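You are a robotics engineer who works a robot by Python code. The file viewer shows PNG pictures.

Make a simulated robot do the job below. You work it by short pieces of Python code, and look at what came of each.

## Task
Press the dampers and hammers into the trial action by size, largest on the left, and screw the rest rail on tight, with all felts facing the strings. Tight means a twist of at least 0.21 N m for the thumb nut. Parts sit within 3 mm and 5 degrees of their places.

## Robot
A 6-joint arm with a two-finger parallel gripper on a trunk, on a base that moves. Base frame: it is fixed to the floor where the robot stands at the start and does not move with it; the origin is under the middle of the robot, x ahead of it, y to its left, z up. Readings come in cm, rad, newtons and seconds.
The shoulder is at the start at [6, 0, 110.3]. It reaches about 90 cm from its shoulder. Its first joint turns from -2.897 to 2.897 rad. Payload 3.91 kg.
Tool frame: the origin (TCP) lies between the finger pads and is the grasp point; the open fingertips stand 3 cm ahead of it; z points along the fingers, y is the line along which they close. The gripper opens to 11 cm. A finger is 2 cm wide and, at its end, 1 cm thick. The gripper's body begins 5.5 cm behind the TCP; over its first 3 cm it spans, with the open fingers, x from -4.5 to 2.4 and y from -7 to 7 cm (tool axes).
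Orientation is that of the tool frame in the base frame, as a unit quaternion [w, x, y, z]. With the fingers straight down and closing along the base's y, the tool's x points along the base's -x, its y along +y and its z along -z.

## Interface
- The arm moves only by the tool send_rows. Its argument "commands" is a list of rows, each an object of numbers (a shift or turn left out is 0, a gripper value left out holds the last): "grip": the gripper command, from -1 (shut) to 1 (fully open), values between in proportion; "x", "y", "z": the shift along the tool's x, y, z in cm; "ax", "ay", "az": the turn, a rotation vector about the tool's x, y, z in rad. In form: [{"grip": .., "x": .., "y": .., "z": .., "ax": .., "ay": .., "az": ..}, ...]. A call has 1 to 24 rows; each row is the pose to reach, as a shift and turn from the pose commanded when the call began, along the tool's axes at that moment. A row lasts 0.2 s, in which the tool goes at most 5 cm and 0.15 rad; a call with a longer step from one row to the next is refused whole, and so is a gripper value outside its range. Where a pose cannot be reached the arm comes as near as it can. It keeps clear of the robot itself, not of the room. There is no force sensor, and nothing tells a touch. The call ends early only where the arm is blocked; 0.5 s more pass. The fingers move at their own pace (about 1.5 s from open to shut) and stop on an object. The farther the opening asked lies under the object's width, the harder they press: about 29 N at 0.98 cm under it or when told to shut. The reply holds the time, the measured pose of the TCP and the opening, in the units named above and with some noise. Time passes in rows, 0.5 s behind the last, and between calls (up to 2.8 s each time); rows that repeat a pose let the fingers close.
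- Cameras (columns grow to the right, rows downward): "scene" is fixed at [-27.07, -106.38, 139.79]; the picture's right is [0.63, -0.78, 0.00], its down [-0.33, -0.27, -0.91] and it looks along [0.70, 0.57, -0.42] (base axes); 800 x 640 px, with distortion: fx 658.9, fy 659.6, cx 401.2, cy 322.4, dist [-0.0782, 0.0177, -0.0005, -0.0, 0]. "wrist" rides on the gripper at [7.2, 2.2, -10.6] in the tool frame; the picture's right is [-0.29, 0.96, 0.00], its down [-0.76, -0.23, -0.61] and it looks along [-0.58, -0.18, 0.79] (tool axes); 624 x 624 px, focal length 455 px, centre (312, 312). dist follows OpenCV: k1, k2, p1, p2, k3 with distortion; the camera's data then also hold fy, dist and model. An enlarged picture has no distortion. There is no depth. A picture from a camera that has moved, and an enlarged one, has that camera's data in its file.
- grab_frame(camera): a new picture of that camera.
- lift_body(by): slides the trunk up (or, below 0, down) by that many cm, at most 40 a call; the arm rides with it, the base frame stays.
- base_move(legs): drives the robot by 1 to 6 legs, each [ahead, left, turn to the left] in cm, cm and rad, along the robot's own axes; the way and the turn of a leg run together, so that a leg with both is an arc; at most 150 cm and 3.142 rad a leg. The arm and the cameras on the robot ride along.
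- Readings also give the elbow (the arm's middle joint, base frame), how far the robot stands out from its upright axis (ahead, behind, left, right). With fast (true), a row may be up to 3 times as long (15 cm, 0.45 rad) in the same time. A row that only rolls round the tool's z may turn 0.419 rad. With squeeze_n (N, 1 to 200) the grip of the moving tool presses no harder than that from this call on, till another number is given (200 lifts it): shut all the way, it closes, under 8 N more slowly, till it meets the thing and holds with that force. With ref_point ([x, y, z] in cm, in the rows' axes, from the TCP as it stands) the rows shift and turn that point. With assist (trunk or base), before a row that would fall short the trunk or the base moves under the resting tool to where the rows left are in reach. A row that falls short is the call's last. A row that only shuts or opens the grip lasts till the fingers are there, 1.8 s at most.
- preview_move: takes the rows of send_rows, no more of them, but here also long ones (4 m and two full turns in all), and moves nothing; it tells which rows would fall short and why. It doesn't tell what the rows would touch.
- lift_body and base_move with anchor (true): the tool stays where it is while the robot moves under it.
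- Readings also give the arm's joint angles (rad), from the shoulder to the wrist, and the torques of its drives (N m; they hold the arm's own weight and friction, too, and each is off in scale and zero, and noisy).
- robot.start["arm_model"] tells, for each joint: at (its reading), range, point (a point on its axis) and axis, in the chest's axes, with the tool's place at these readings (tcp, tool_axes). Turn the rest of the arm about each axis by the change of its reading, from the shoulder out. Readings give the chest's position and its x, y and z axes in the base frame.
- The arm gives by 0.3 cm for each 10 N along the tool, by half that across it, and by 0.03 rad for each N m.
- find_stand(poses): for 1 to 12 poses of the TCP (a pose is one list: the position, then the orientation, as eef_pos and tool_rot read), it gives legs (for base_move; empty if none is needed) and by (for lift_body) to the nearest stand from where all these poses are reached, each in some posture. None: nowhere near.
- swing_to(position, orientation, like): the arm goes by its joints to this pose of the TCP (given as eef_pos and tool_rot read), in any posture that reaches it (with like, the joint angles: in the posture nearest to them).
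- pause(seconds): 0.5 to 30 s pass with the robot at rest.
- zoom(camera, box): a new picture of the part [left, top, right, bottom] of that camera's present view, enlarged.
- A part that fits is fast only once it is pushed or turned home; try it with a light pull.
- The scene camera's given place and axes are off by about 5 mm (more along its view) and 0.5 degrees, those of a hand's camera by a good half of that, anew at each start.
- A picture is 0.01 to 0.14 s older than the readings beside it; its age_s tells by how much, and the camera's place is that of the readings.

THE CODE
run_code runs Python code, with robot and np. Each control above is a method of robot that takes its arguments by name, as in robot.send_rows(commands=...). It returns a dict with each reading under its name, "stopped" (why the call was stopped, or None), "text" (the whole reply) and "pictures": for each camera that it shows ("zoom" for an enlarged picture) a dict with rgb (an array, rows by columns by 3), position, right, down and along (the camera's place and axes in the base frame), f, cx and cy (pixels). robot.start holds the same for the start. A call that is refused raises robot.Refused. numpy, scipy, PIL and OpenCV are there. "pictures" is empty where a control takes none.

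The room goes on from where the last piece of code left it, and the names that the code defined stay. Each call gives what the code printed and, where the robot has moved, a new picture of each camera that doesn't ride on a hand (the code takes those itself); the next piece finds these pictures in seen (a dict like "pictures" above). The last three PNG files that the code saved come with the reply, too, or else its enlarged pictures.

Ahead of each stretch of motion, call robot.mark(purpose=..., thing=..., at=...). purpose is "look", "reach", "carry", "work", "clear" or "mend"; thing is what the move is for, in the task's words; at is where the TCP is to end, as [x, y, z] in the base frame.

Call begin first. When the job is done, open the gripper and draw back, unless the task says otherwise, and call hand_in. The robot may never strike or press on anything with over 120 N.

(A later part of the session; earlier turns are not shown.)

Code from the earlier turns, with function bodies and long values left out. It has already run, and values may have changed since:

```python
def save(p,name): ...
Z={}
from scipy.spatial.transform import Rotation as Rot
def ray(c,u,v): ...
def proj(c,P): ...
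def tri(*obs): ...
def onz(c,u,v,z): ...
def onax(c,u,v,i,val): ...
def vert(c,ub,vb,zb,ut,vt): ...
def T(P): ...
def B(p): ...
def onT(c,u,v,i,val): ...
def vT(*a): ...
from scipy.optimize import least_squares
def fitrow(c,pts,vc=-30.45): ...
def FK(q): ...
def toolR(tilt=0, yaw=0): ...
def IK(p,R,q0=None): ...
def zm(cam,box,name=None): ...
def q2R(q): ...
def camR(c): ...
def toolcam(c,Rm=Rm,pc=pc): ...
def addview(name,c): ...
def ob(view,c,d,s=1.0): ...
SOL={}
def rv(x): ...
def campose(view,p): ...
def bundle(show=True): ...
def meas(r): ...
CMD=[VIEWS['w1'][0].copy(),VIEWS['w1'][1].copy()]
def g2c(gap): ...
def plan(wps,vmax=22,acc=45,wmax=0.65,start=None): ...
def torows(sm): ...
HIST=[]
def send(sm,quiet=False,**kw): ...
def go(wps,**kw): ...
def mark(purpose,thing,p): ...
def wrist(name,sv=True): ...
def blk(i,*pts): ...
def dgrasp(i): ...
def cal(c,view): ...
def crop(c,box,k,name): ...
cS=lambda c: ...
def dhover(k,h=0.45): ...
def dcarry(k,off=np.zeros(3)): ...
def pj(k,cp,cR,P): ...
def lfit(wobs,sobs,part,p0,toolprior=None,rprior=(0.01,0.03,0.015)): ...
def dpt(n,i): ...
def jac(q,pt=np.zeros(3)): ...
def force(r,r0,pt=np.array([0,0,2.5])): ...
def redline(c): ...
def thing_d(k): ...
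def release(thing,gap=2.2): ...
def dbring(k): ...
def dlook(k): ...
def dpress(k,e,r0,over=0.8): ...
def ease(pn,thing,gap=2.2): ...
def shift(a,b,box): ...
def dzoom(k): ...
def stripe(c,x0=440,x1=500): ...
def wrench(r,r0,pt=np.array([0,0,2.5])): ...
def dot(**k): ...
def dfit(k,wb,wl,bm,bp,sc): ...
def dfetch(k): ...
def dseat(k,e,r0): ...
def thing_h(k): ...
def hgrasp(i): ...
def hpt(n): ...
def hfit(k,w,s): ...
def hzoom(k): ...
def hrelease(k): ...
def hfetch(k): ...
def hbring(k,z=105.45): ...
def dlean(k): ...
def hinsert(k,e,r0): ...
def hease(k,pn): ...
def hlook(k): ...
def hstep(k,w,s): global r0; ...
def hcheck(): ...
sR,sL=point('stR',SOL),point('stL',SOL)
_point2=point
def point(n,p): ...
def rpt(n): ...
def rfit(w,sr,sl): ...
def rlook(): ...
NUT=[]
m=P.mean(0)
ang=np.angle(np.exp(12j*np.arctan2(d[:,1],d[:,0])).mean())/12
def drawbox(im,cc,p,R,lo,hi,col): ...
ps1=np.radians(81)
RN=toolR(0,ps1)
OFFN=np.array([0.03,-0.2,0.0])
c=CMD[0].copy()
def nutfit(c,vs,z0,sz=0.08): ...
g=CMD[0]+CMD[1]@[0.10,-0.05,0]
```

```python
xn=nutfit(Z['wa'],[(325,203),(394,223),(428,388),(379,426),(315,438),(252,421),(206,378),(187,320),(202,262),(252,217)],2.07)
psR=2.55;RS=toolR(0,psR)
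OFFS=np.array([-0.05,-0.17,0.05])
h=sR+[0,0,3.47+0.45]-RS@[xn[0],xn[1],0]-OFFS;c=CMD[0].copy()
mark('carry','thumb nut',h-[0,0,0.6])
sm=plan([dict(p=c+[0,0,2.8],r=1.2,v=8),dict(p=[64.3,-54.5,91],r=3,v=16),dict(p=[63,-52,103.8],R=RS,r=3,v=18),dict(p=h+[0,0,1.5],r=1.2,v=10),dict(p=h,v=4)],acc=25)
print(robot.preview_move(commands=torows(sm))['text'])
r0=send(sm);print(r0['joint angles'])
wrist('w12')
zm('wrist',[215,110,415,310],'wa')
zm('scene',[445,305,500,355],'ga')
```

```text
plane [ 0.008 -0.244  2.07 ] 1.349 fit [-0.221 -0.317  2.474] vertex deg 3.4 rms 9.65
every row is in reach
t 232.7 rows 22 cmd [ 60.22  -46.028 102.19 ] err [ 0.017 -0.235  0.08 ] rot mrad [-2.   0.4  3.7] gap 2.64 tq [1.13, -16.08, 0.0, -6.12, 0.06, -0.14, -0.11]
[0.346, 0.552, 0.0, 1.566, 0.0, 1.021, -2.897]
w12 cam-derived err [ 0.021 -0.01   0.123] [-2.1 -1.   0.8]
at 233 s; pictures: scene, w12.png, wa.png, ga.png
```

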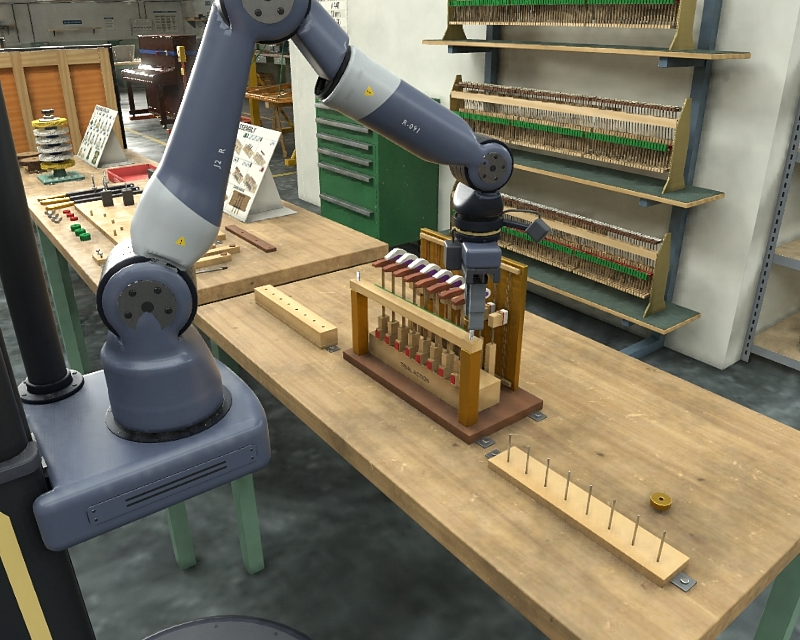

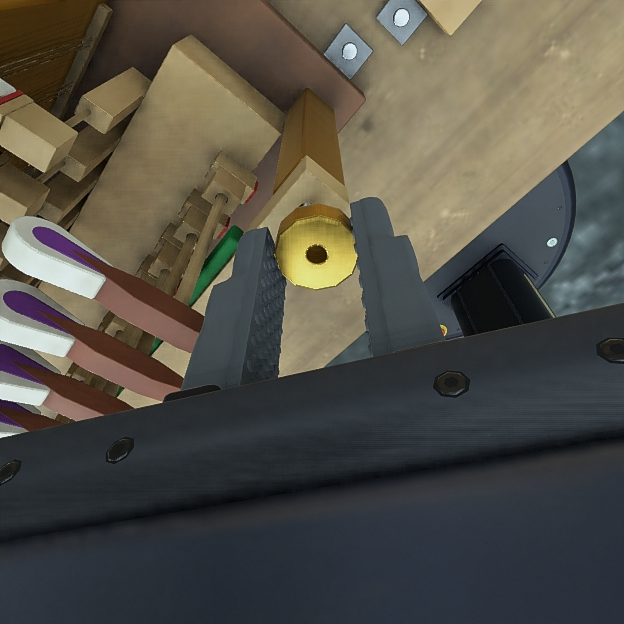

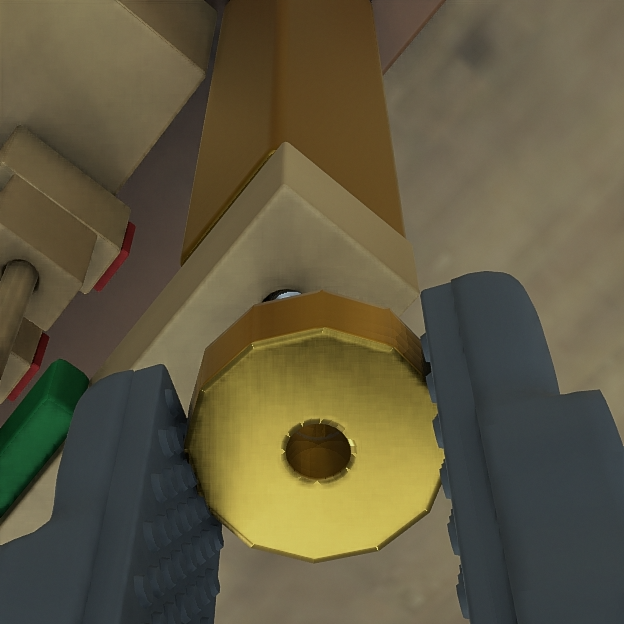

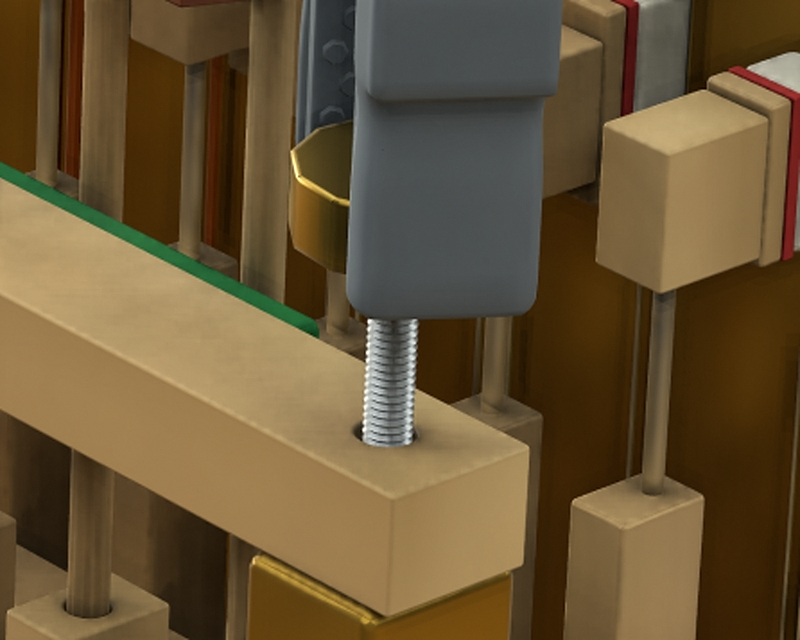

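```python
def nutfit(c,vs,ce,z0,sz=0.05):
    ct=cal(c,'T');vs=np.array(vs,float)
    P=np.array([onax(ct,*v,2,z0) for v in vs]);m=onax(ct,*ce,2,z0);a=np.arctan2(P[:,1]-m[1],P[:,0]-m[0]);a0=np.angle(np.exp(12j*a).mean())/12;kk=np.round((a-a0)/(np.pi/6))
    def f(x):
        Q=np.stack([x[0]+x[4]*np.cos(x[3]+kk*np.pi/6),x[1]+x[4]*np.sin(x[3]+kk*np.pi/6),x[2]+0*kk],1)
        return np.concatenate([(proj(ct,Q)-vs).ravel()/1.5,[(x[2]-z0)/sz,(x[4]-1.395)/0.01]])
    r_=least_squares(f,[m[0],m[1],z0,a0,1.4]);print('centre',m,'fit',r_.x[:3],'R',r_.x[4].round(3),'vertex deg',np.degrees(r_.x[3]).round(1),'rms',np.sqrt((r_.fun**2).mean()).round(2));return r_.x
xn=nutfit(Z['wa'],[(323,329),(392,349),(429,513),(379,551),(315,562),(252,546),(206,503),(187,446),(202,387),(252,343)],(318,451),2.07)
zm('wrist',[150,0,450,300],'wb')
```

```text
centre [-0.002  0.007  2.07 ] fit [-0.029  0.012  2.097] R 1.385 vertex deg -11.2 rms 0.94
at 233 s; pictures: wb.png
```

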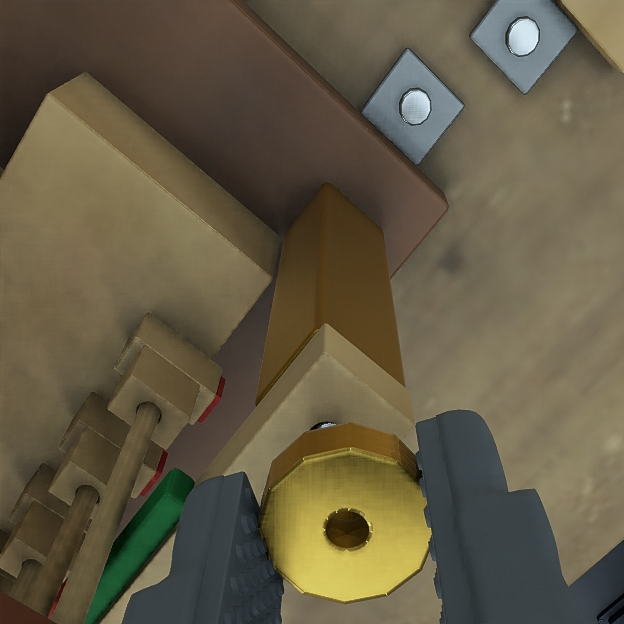

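```python
_point3=point
def point(n,p):
    if n in('srL','srR'): return _point2('st'+n[2],p)-[0,0,1.87]
    return _point3(n,p)
def toolfit(wobs,sobs,show=True):
    sp,sRr=campose('S',SOL);cp,cR=campose('T',SOL)
    def res(x):
        t=CMD[0]+x[:3];R=rv(x[3:6])@CMD[1];out=[]
        for c,d in wobs:
            for n,p in d.items(): out+=list((pj(c,t+R@cp,R@cR,point(n,SOL))-p)/(3 if n.startswith('sr') else 1.5))
        for c,ls in sobs:
            for kind,val,p in ls:   # horizontal image position of a vertical tool line / silhouette
                if kind=='line': out.append((pj(c,sp,sRr,t+R@np.array(val))[0]-p)/1.5)
                if kind=='sil':
                    Q=np.array([pj(c,sp,sRr,t+R@np.array([val[0]+1.4*np.cos(val[3]+i*np.pi/6),val[1]+1.4*np.sin(val[3]+i*np.pi/6),val[2]])) for i in range(12)])[:,0]
                    out+= [(Q.min()-p[0])/1.5] if p[0] else []
                    out+= [(Q.max()-p[1])/1.5] if p[1] else []
        return np.concatenate([out,(x[:3]-OFFS)/0.1,(x[3:]-[-0.002,0.001,0.002])/0.003])
    r_=least_squares(res,np.zeros(6));print('res',r_.fun.round(1),'tool-cmd',r_.x[:3],(1000*r_.x[3:]).round(1));return r_.x
tf=toolfit([(Z['wb'],dict(hole7=(148.5,412),hole6=(86,495),tabD=(522,36))),(Z['wa'],dict(srR=(289,314)))],[(Z['ga'],[('line',(0,2.3,2.6),442.5),('sil',(xn[0],xn[1],2.5,xn[3]),(289,None))])])
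print('stud check',proj(cS(Z['ga']),point('srR',SOL)))
def nutoff(tf,st): return CMD[0]+tf[:3]+rv(tf[3:])@CMD[1]@[xn[0],xn[1],3.47]-st
print(nutoff(tf,sR))
```

```text
res [-0.8  0.5  0.  -0.1 -0.5 -0.9  1.2 -0.2  1.2 -0.7 -1.   0.6  0.  -0.1
 -1.4 -0. ] tool-cmd [-0.148 -0.111  0.05 ] [-2.2 -3.2  1.9]
stud check [383.625 441.852]
[-0.111 -0.329  0.45 ]
at 233 s; pictures: none, as the robot has not moved
```

```python
tf=toolfit([(Z['wb'],dict(hole7=(148.5,412),hole6=(86,495),tabD=(522,36))),(Z['wa'],dict(srR=(289,314)))],[(Z['ga'],[('line',(0,2.3,2.6),442.5-4),('sil',(xn[0],xn[1],2.5,xn[3]),(289-4,None))])])
d=nutoff(tf,sR);print(d)
r0=go([dict(p=CMD[0]-[d[0],d[1]+0.03,d[2]-0.2],v=1.5)])
zm('wrist',[150,0,450,300],'wb')
zm('wrist',[215,110,415,310],'wa')
zm('scene',[445,305,500,355],'ga')
```

```text
res [-1.   0.4 -0.2 -0.  -0.3 -1.2  1.3 -0.6  1.4 -0.4 -1.2  0.9 -0.4 -0.5
 -1.8 -0.2] tool-cmd [-0.175 -0.076  0.01 ] [-3.4 -4.3  1.5]
[-0.134 -0.298  0.41 ]
t 233.2 rows 2 cmd [ 60.354 -45.76  101.98 ] err [-0.073 -0.091  0.03 ] rot mrad [-2.   0.4  3.7] gap 2.64 tq [0.8, -17.02, 0.19, -5.93, -0.04, -0.13, -0.07]
at 233 s; pictures: scene, wb.png, wa.png, ga.png
```

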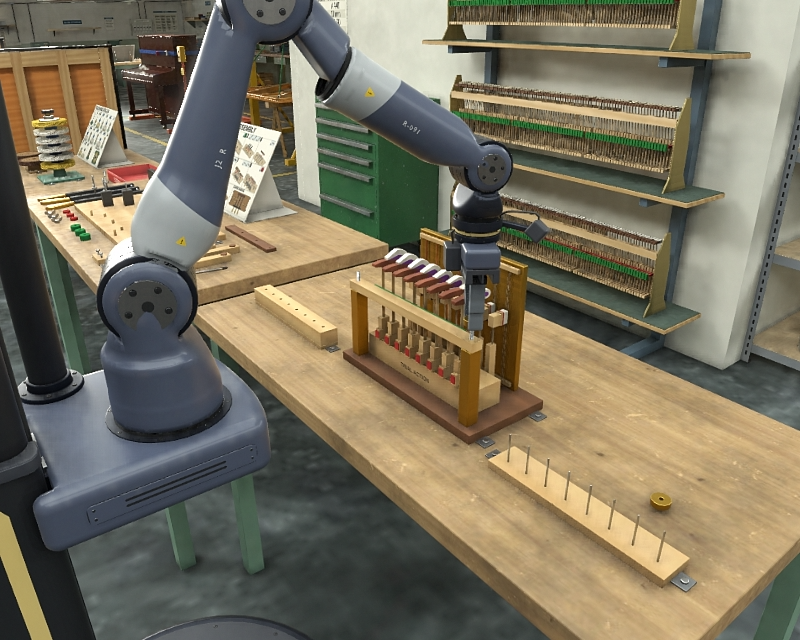

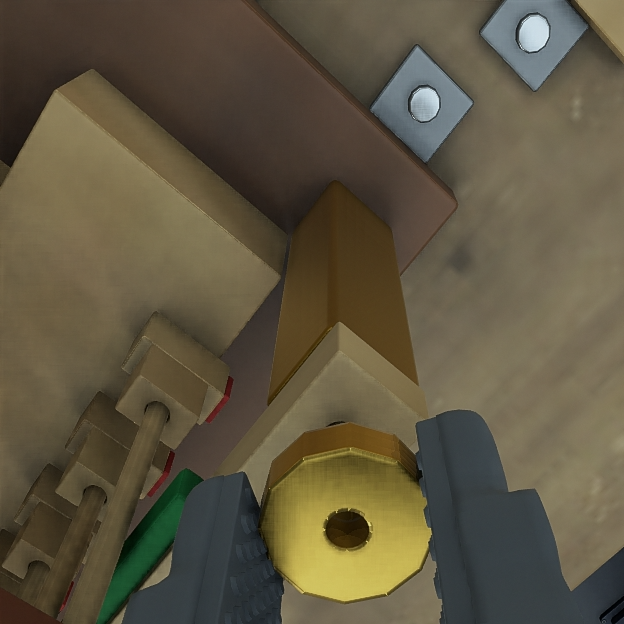

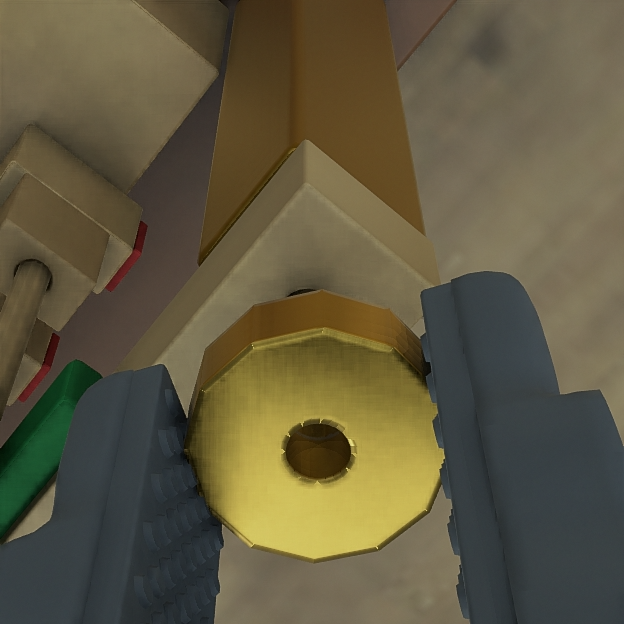

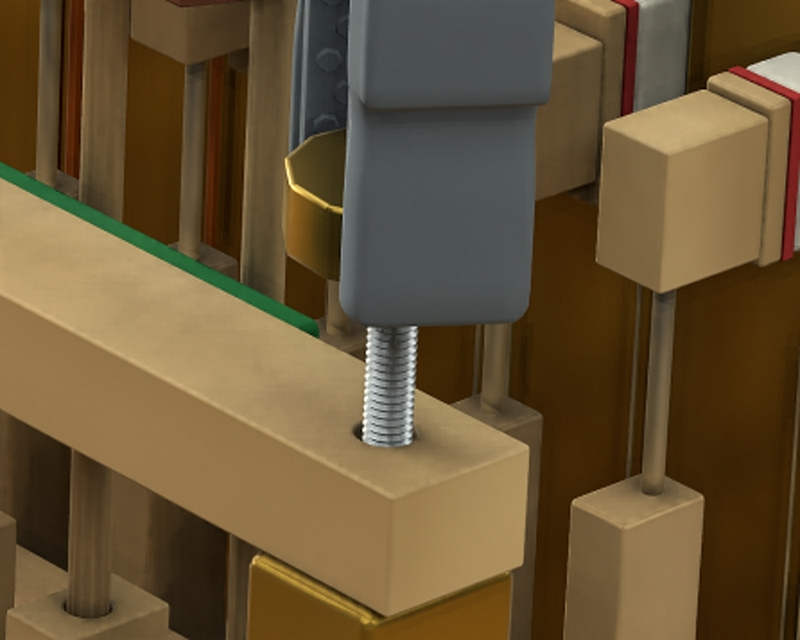

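```python
tf=toolfit([(Z['wb'],dict(hole7=(156.5,411),hole6=(94,495),tabD=(533,33))),(Z['wa'],dict(srR=(310,314)))],[(Z['ga'],[('line',(0,2.3,2.6),435-4),('sil',(xn[0],xn[1],2.5,xn[3]),(284-4,None))])])
d=nutoff(tf,sR);print(d)
assert np.abs(d[:2]).max()<0.12
ZT=CMD[0][2]-d[2]
r=go([dict(p=CMD[0]-[d[0]*0.6,d[1]*0.6,d[2]+0.35],v=1.5)]);print(force(r,r0),ZT)
zm('wrist',[215,110,415,310],'wa')
zm('scene',[445,305,500,355],'ga')
```

```text
res [-0.5  0.7 -0.4  0.1 -0.4 -1.4  1.2 -0.8  2.  -1.1 -1.2  0.7 -0.3 -0.4
 -1.9 -0.1] tool-cmd [-0.173 -0.104  0.021] [-3.3 -4.6  1.8]
[ 0.003 -0.058  0.211]
t 234.2 rows 3 cmd [ 60.352 -45.725 101.419] err [ 0.012 -0.126  0.051] rot mrad [-2.   0.4  3.7] gap 2.64 tq [0.14, -16.41, 0.11, -6.67, 0.0, -0.2, -0.06]
[-2.388 -0.534  1.574] 101.76928056362084
at 234 s; pictures: scene, wa.png, ga.png
```

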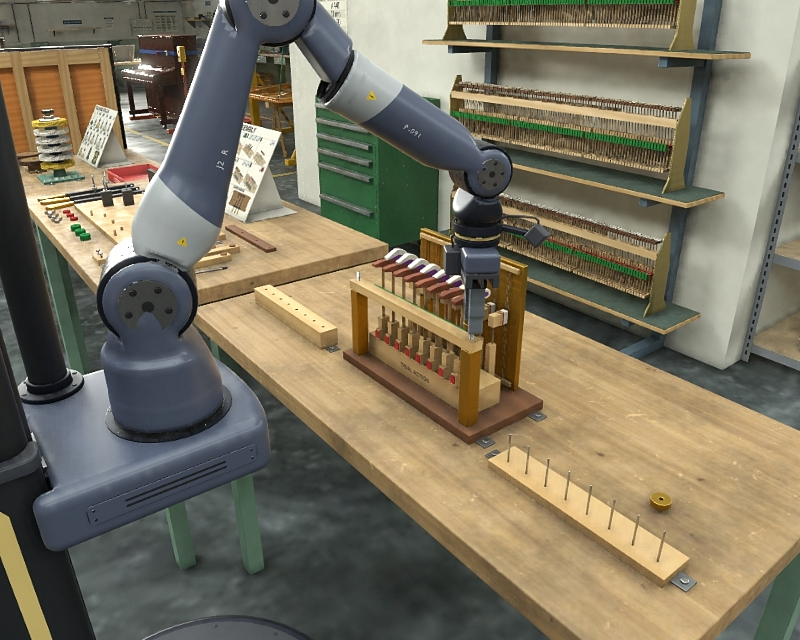

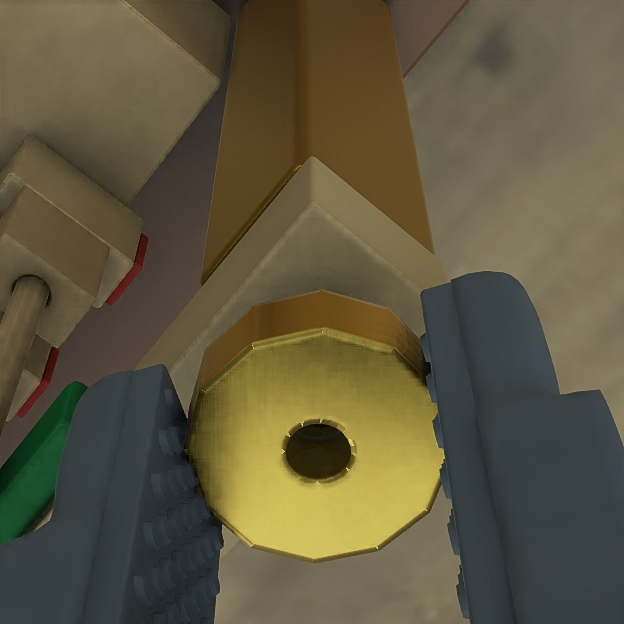

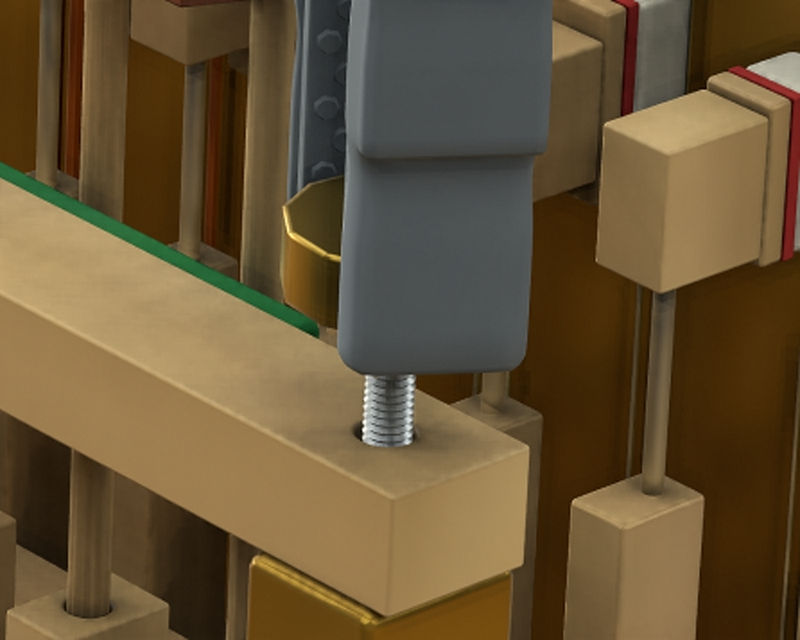

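```python
for it in range(5):
    r=go([dict(p=CMD[0]-[0,0,0.3],v=2)]);F=force(r,r0);print(F,ZT-CMD[0][2])
    if F[2]>4: break
zm('wrist',[215,110,415,310],'wa')
zm('scene',[445,305,500,355],'ga')
```

```text
t 234.7 rows 1 cmd [ 60.352 -45.725 101.119] err [-0.005 -0.099 -0.009] rot mrad [-2.   0.4  3.7] gap 2.64 tq [0.93, -16.63, 0.11, -6.08, -0.05, -0.09, -0.12]
[-0.506  0.45   0.898] 0.6499999999999915
t 235.2 rows 1 cmd [ 60.352 -45.725 100.819] err [ 0.027 -0.061  0.111] rot mrad [-2.   0.4  3.7] gap 2.64 tq [0.79, -16.61, 0.15, -5.71, -0.02, -0.19, -0.08]
[-0.144  0.012  0.998] 0.9499999999999886
t 236.0 rows 1 cmd [ 60.352 -45.725 100.519] err [ 0.027 -0.102  0.091] rot mrad [-2.   0.4  3.7] gap 2.61 tq [0.43, -16.56, 0.08, -6.62, -0.12, -0.35, -0.03]
[-2.142  0.074  1.403] 1.2499999999999858
t 236.4 rows 1 cmd [ 60.352 -45.725 100.219] err [ 0.003 -0.046  0.231] rot mrad [-2.   0.4  3.7] gap 2.6 tq [1.48, -14.36, 0.0, -6.16, -0.21, -0.59, -0.11]
[-3.218  2.664  6.803] 1.549999999999983
at 236 s; pictures: scene, wa.png, ga.png
```

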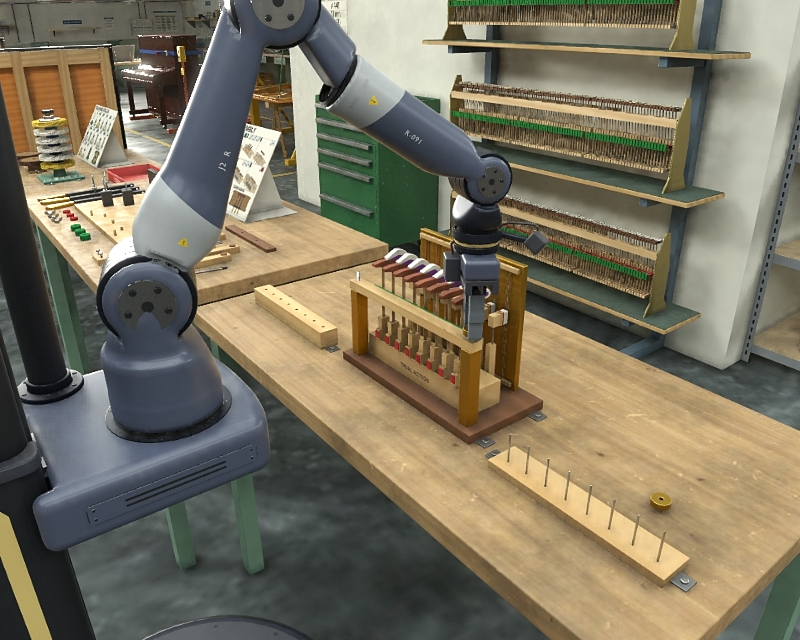

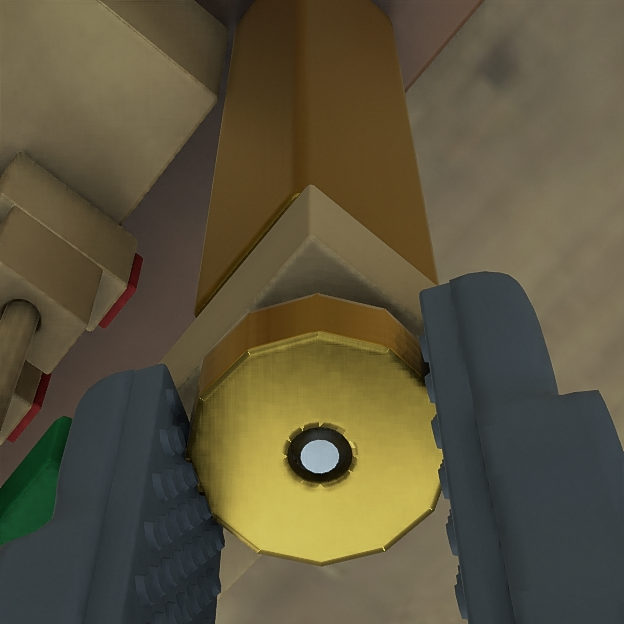

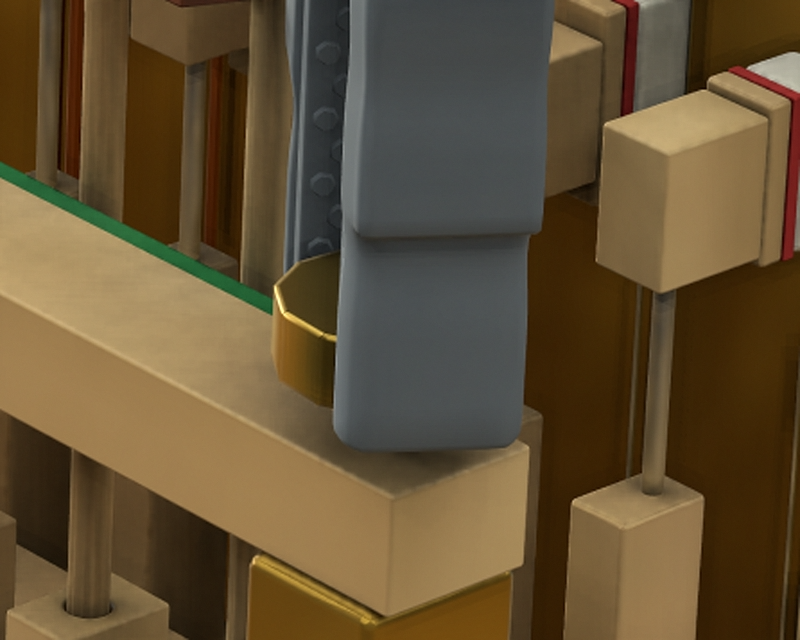

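```python
def rollrows(ang,shift=np.zeros(3),gap=None,mx=0.41):
    s=np.sign(ang);a=abs(ang)
    if a<=0.15: inc=[a]
    elif a<=0.9: n=int(np.ceil((a-0.14)/0.3));inc=[0.14]+[(a-0.14)/n]*n
    else:
        n=int(np.ceil((a-0.6)/mx));inc=[0.14,0.28]+[(a-0.6)/n]*n+[0.18]
    return [[CMD[0]+shift,s*x,gap] for x in np.cumsum(inc)]
def roll(ang,shift=np.zeros(3),gap=None,pre=None,post=None,quiet=False,**kw):
    rr=rollrows(ang,shift,gap);d=CMD[1].T@shift
    base=dict(x=round(float(d[0]),5),y=round(float(d[1]),5),z=round(float(d[2]),5))
    rows=[]
    if pre is not None: rows.append(dict(grip=g2c(pre)))
    rows+=[dict(base,az=round(float(a),5)) for _,a,_ in rr]
    if post is not None: rows.append(dict(rows[-1],grip=g2c(post)))
    r=robot.send_rows(commands=rows,**kw)
    CMD[0]=CMD[0]+shift;CMD[1]=CMD[1]@rv([0,0,ang]);p,R=meas(r);HIST.append((CMD[0].copy(),CMD[1].copy(),r))
    if not quiet: print('t',r['t'],'err',p-CMD[0],'rot',(1000*Rot.from_matrix(R@CMD[1].T).as_rotvec()).round(1),'gap',r['finger_gap'],'q7',r['joint angles'][6],'tq',r['joint torques'],'F',force(r,r0))
    if r['stopped']: print('STOPPED',r['text']);raise RuntimeError('stopped')
    return r
ga0=Z['ga']
mark('work','thumb nut',CMD[0]-[0,0,0.3])
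r=roll(5.76,np.array([-0.05,0.035,0]))
zm('wrist',[215,110,415,310],'wa')
zm('scene',[445,305,500,355],'ga')
```

```text
t 240.0 err [ 0.161 -0.23   0.111] rot [ 4.2 -1.7 -3.5] gap 2.51 q7 2.871 tq [0.91, -15.14, 0.22, -5.12, -0.42, 0.52, -0.09] F [0.559 0.355 3.707]
at 240 s; pictures: scene, wa.png, ga.png
```

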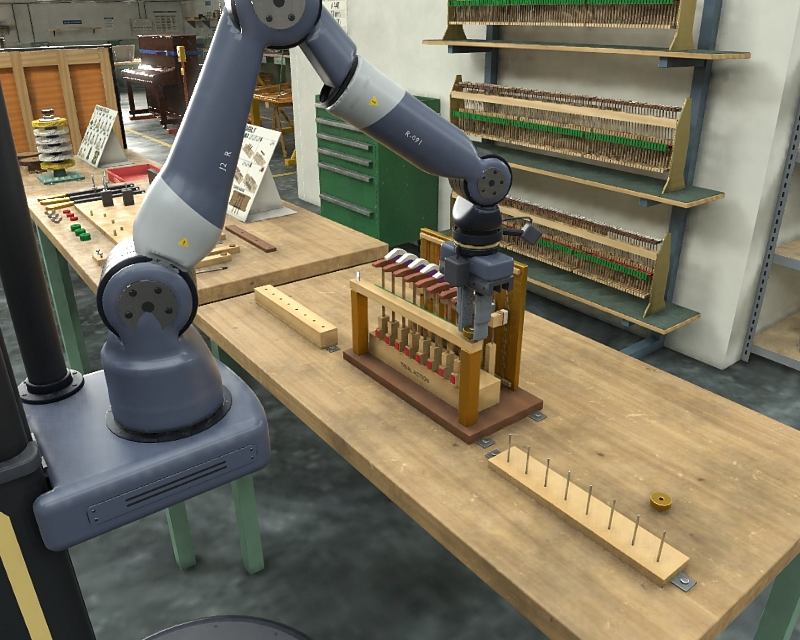

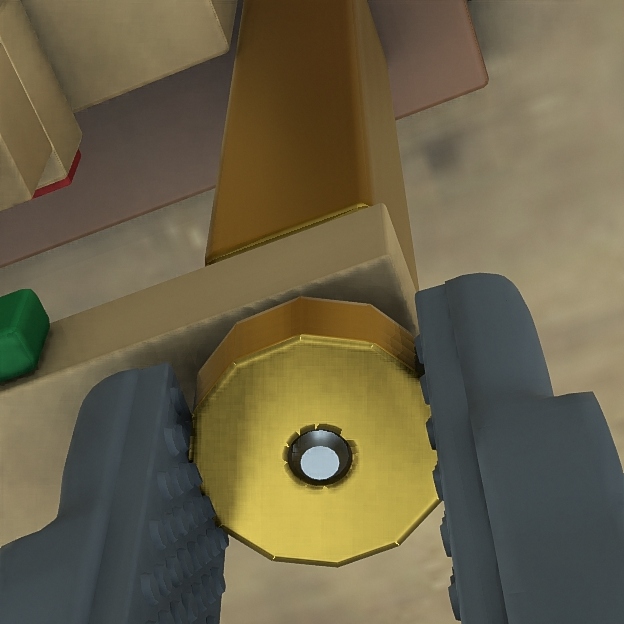

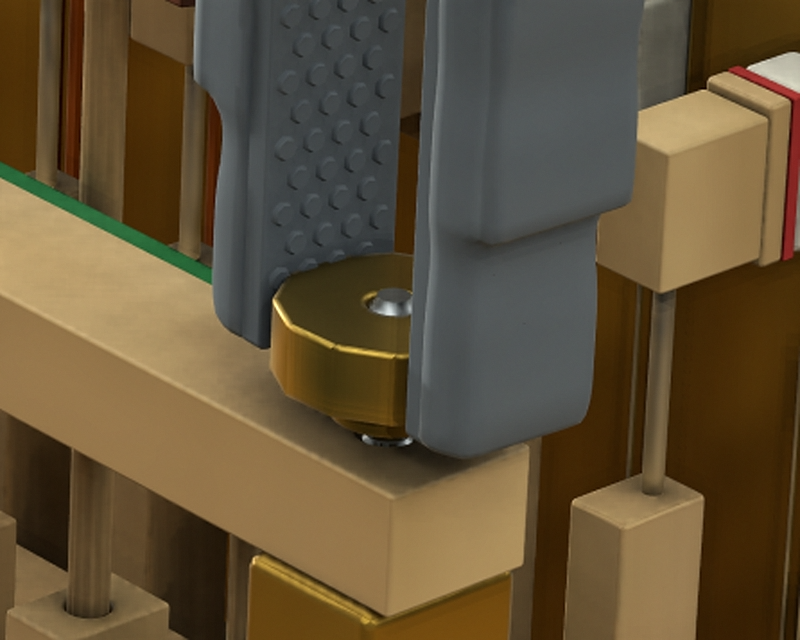

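```python
xn=nutfit(Z['wa'],[(301,336),(372,343),(443,499),(399,546),(339,567),(274,560),(220,524),(191,471),(194,411),(234,363)],(319,456),1.98)
def wind(ang,shift=np.zeros(3),close=True):
    return roll(-ang,shift,pre=3.5,post=0.0 if close else None)
r=roll(-5.76,np.array([0,0,99.98-CMD[0][2]]),pre=3.5)
zm('wrist',[215,110,415,310],'wa')
zm('scene',[445,305,500,355],'ga')
```

```text
centre [-0.011  0.015  1.98 ] fit [-0.048  0.026  2.015] R 1.382 vertex deg 8.7 rms 0.96
t 244.2 err [0.073 0.006 0.07 ] rot [ 2.3  1.6 -2.6] gap 3.52 q7 -2.887 tq [1.25, -15.83, 0.25, -6.06, -0.1, -0.03, -0.14] F [-0.948  1.302  2.765]
at 244 s; pictures: scene, wa.png, ga.png
```

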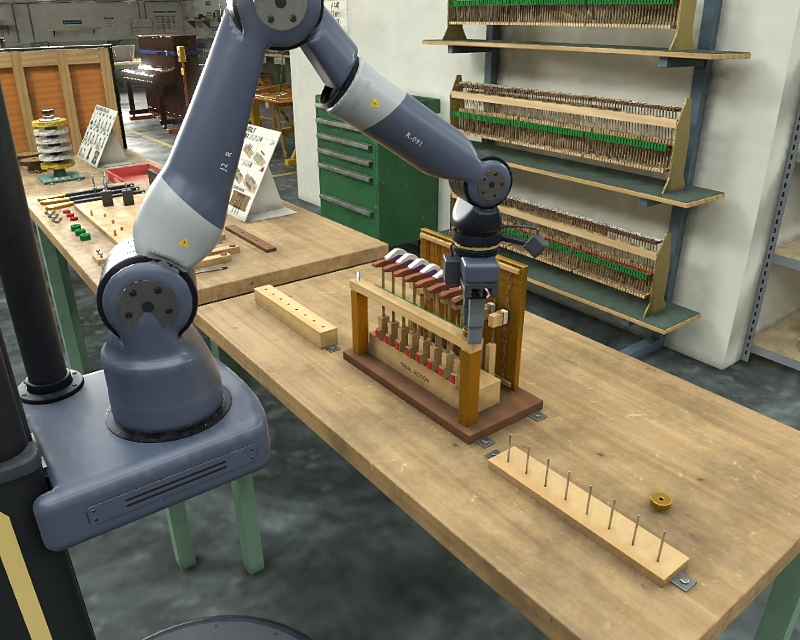

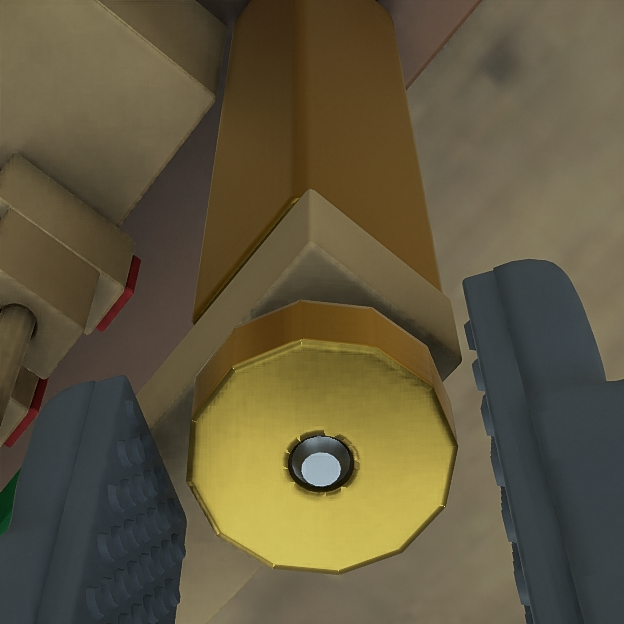

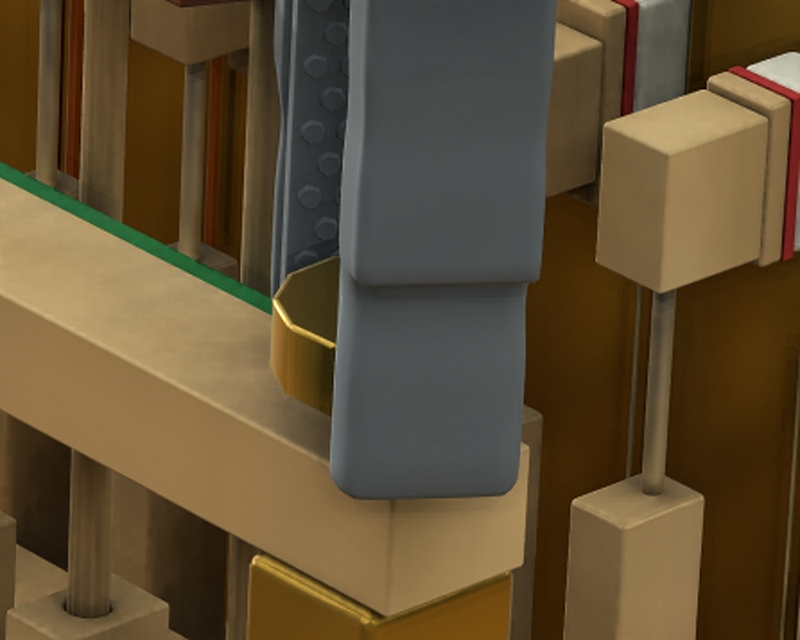

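```python
xn=nutfit(Z['wa'],[(301,339),(374,347),(432,388),(458,446),(445,505),(401,552),(339,574),(273,567),(218,531),(189,475),(192,417),(233,366)],(320.5,462),1.8,0.1)
r0=r
r=roll(5.76,np.array([0,0,-0.04]),pre=0.0,squeeze_n=15)
zm('wrist',[215,110,415,310],'wa')
zm('scene',[455,322,490,352],'ga')
```

```text
centre [0.021 0.038 1.8  ] fit [-0.019  0.034  1.857] R 1.39 vertex deg 8.8 rms 0.81
t 248.7 err [ 0.023 -0.212  0.06 ] rot [ 3.6  4.3 -1.5] gap 2.7 q7 2.871 tq [1.74, -17.31, 0.18, -6.76, -0.32, -0.27, -0.14] F [ 0.329  1.085 -3.179]
at 249 s; pictures: scene, wa.png, ga.png
```

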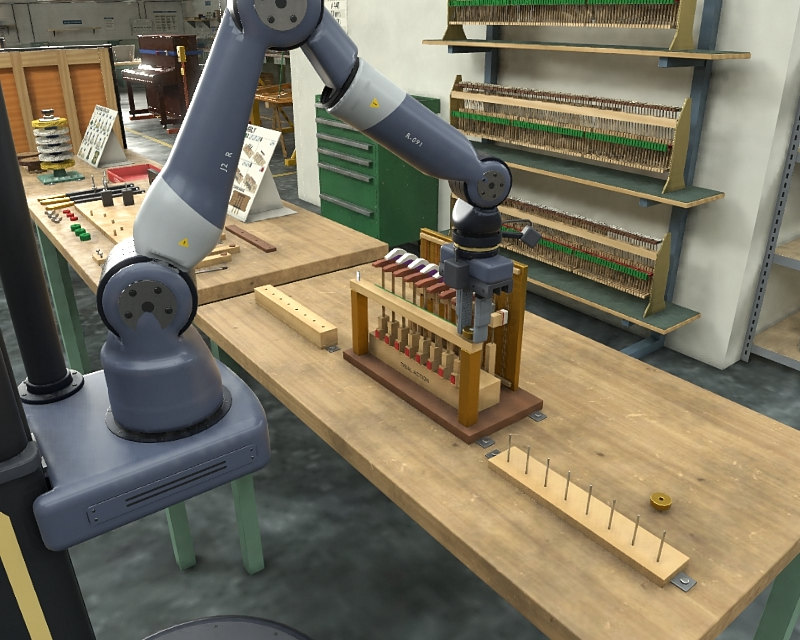

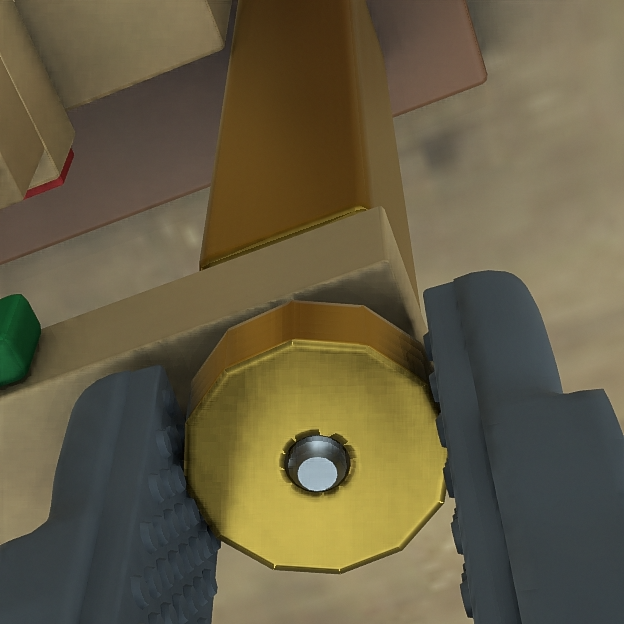

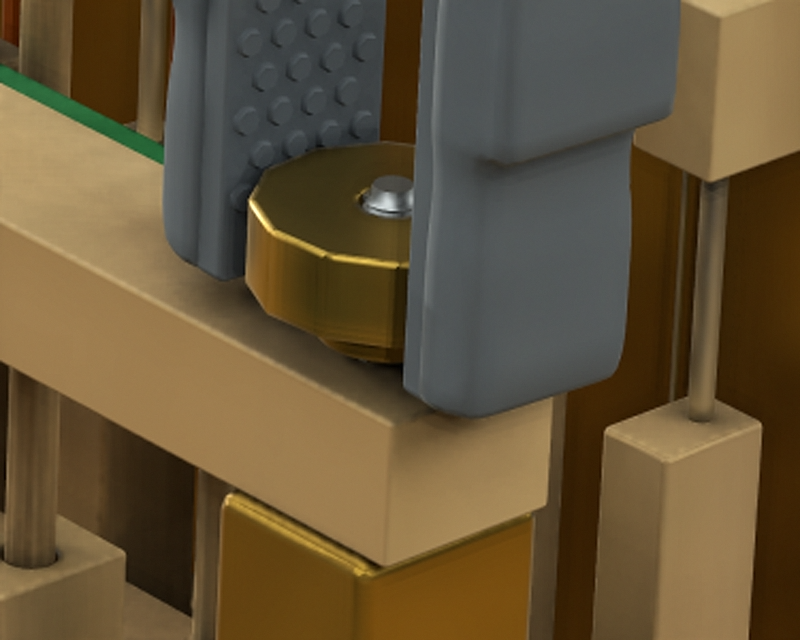

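```python
def oncyl(cc,u,v,ax,r_):
    o,d=ray(cc,u,v);a=d[:2]@d[:2];b=(o[:2]-ax[:2])@d[:2];c_=((o[:2]-ax[:2])**2).sum()-r_*r_
    return o+d*(-b-np.sqrt(max(b*b-a*c_,0)))/a
cc=cS(Z['ga']);c0=cS(ga0)
print('stroke1 top',oncyl(c0,391,355,sR,1.36),'collar',oncyl(c0,385,436,sR,0.65),'stud',oncyl(c0,392,294,sR,0),'rail',oncyl(c0,388,446,sR,0.3))
print('stroke2 top',oncyl(cc,386,265,sR,1.36),'disc bottom',oncyl(cc,384,348,sR,1.36),'collar',oncyl(cc,383,363,sR,0.65),'stud',oncyl(cc,391,184,sR,0),'rail corner',oncyl(cc,389,424,sR,np.hypot(1.09,1.28)))
```

```text
stroke1 top [ 59.239 -46.809  98.224] collar [ 59.719 -46.286  96.845] stud [ 60.172 -45.82   98.357] rail [ 59.995 -46.06   96.544]
stroke2 top [ 59.215 -46.786  98.121] disc bottom [ 59.229 -46.8    97.234] collar [ 59.724 -46.29   96.724] stud [ 60.171 -45.819  98.345] rail corner [ 59.067 -47.086  96.578]
at 249 s; pictures: none, as the robot has not moved
```

```python
r=roll(-5.76,pre=3.5);r0=r
r=roll(5.76,np.array([0,0,-0.05]),pre=0.0)
zm('wrist',[215,110,415,310],'wa')
zm('scene',[455,322,490,352],'ga')
```

```text
t 252.9 err [ 0.032 -0.292  0.04 ] rot [4.3 1.3 8.1] gap 3.49 q7 -2.899 tq [0.94, -16.92, 0.33, -5.49, 0.04, -0.16, -0.08] F [ 1.613 -1.319 -2.577]
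t 257.4 err [-0.003 -0.105  0.15 ] rot [1.7 4.2 0.5] gap 2.7 q7 2.871 tq [0.38, -17.0, 0.17, -7.35, 0.18, -0.44, -0.08] F [-3.823  0.071  0.416]
at 257 s; pictures: scene, wa.png, ga.png
```

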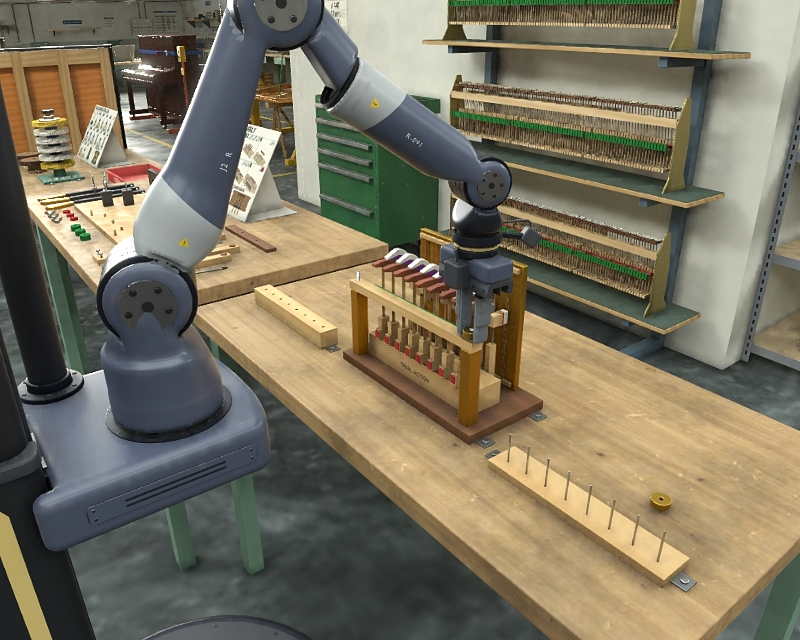

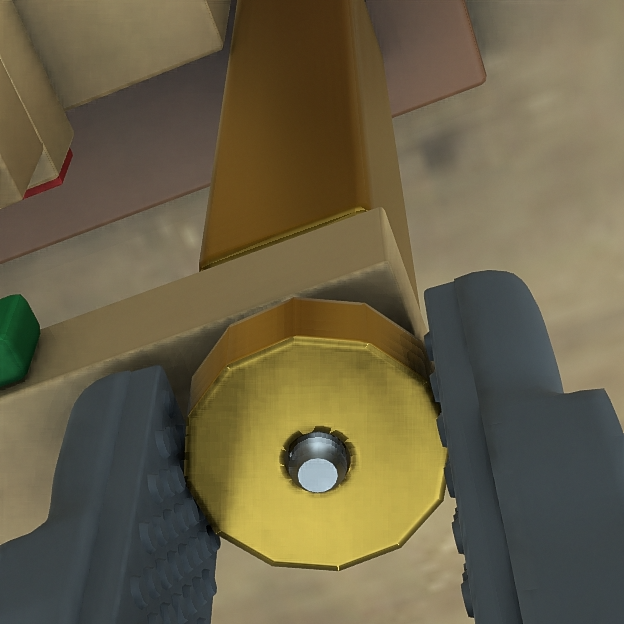

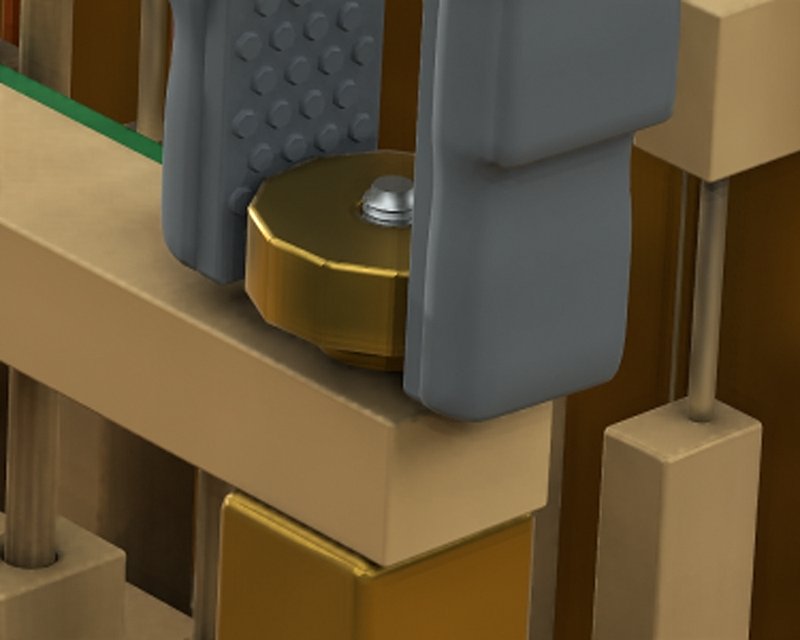

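```python
print([h[2]['joint torques'][6] for h in HIST[-25:]],np.mean([h[2]['joint torques'][6] for h in HIST]),np.std([h[2]['joint torques'][6] for h in HIST]))
r=roll(-5.76,pre=3.5);r0=r
r=roll(3.3,np.array([0,0,-0.04]),pre=0.0)
def step(a):
    r=robot.send_rows(commands=[dict(az=a)]);CMD[1]=CMD[1]@rv([0,0,a]);HIST.append((CMD[0].copy(),CMD[1].copy(),r));p,R=meas(r)
    print('t',r['t'],'q7',r['joint angles'][6],'lag',(1000*Rot.from_matrix(R@CMD[1].T).as_rotvec()[2]).round(1),'gap',r['finger_gap'],'tq7',r['joint torques'][6],r['stopped']);return r
while r['joint torques'][6]<0.05 and r['joint angles'][6]<2.6:
    r=step(0.41)
zm('wrist',[215,110,415,310],'wa')
zm('scene',[455,322,490,352],'ga')
```

```text
[-0.04, -0.01, -0.09, -0.06, -0.04, -0.08, -0.04, -0.04, -0.03, -0.09, -0.06, -0.11, -0.08, -0.11, -0.07, -0.06, -0.12, -0.08, -0.03, -0.11, -0.09, -0.14, -0.14, -0.08, -0.08] -0.07647540983606559 0.03902336692054698
t 261.5 err [ 0.13  -0.186  0.01 ] rot [-0.9  6.3  3.7] gap 3.56 q7 -2.887 tq [0.34, -16.28, 0.05, -5.94, -0.02, 0.06, -0.07] F [-1.438 -0.666  1.388]
t 264.5 err [-0.068 -0.049  0.01 ] rot [ 2.4  1.4 -0.8] gap 2.52 q7 0.414 tq [0.45, -17.47, 0.08, -8.33, 0.05, -0.85, -0.08] F [-4.048  1.589 -1.514]
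t 265.1 q7 0.824 lag -4.9 gap 2.52 tq7 -0.03 None
t 265.6 q7 1.23 lag -1.6 gap 2.52 tq7 -0.17 None
t 266.2 q7 1.637 lag 2.2 gap 2.52 tq7 -0.05 None
t 266.9 q7 2.054 lag -2.9 gap 2.52 tq7 -0.07 None
t 267.4 q7 2.459 lag -0.2 gap 2.52 tq7 0.0 None
t 268.1 q7 2.869 lag 0.5 gap 2.52 tq7 -0.15 None
at 268 s; pictures: scene, wa.png, ga.png
```

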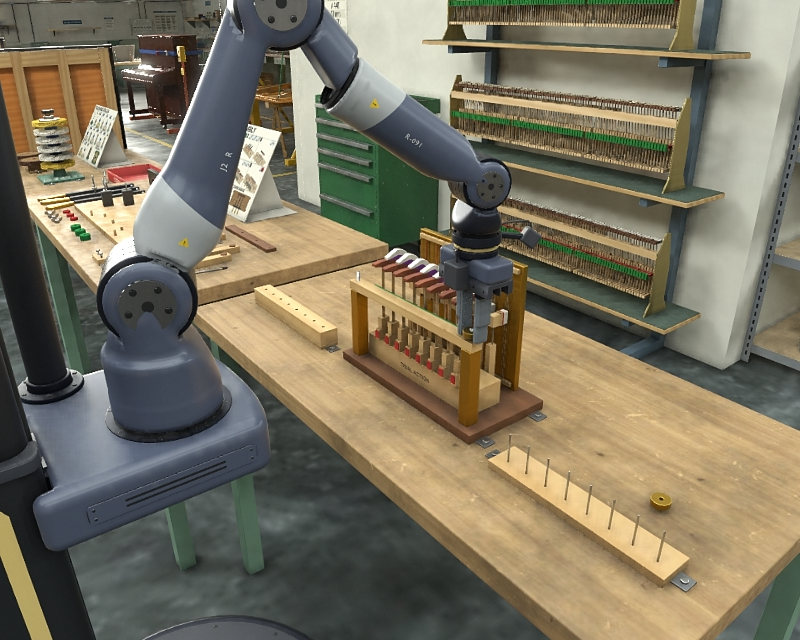

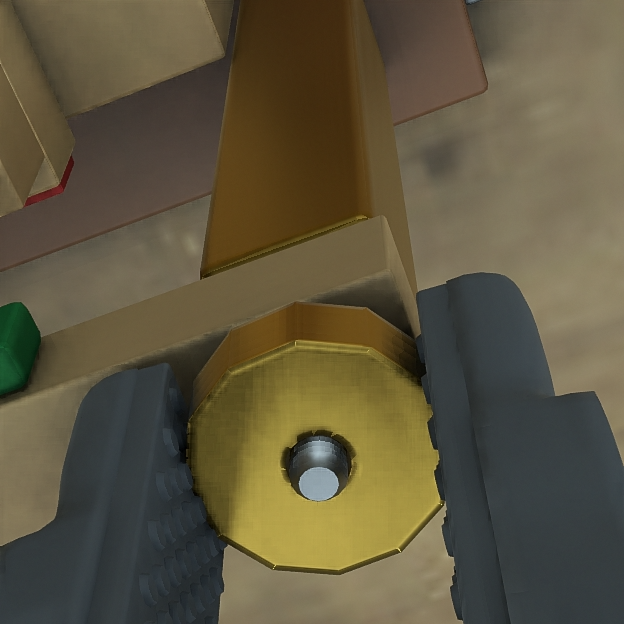

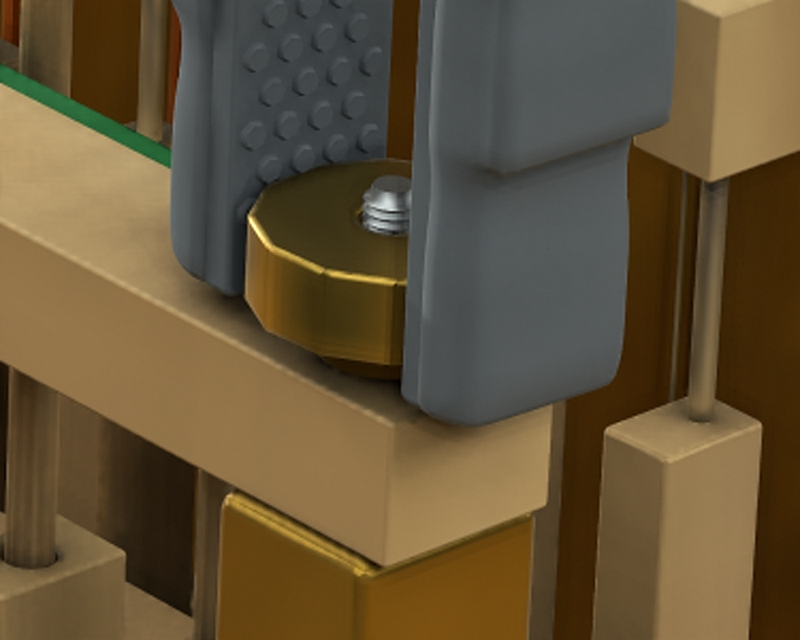

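```python
r=roll(-4.19,np.array([-0.02,0,0]),pre=3.5,post=0.0);r0=r
while r['joint torques'][6]<0.04 and r['joint angles'][6]<2.6:
    r=step(0.35)
zm('wrist',[215,110,415,310],'wa')
zm('scene',[455,322,490,352],'ga')
```

```text
t 272.1 err [-0.076 -0.148  0.1  ] rot [0.  0.  0.2] gap 2.71 q7 -1.321 tq [2.15, -16.75, 0.2, -6.9, -0.33, -0.03, -0.16] F [-0.019  3.983 -0.862]
t 272.7 q7 -0.976 lag 4.1 gap 2.67 tq7 -0.01 None
t 273.3 q7 -0.625 lag 3.4 gap 2.67 tq7 -0.05 None
t 273.9 q7 -0.271 lag 2.1 gap 2.67 tq7 -0.16 None
t 274.6 q7 0.079 lag 1.8 gap 2.67 tq7 -0.03 None
t 275.2 q7 0.431 lag -0.4 gap 2.67 tq7 -0.12 None
t 276.0 q7 0.785 lag -0.9 gap 2.54 tq7 -0.02 None
t 276.7 q7 1.134 lag -0.7 gap 2.54 tq7 -0.01 None
t 277.3 q7 1.477 lag 4.2 gap 2.54 tq7 0.07 None
at 277 s; pictures: scene, wa.png, ga.png
```

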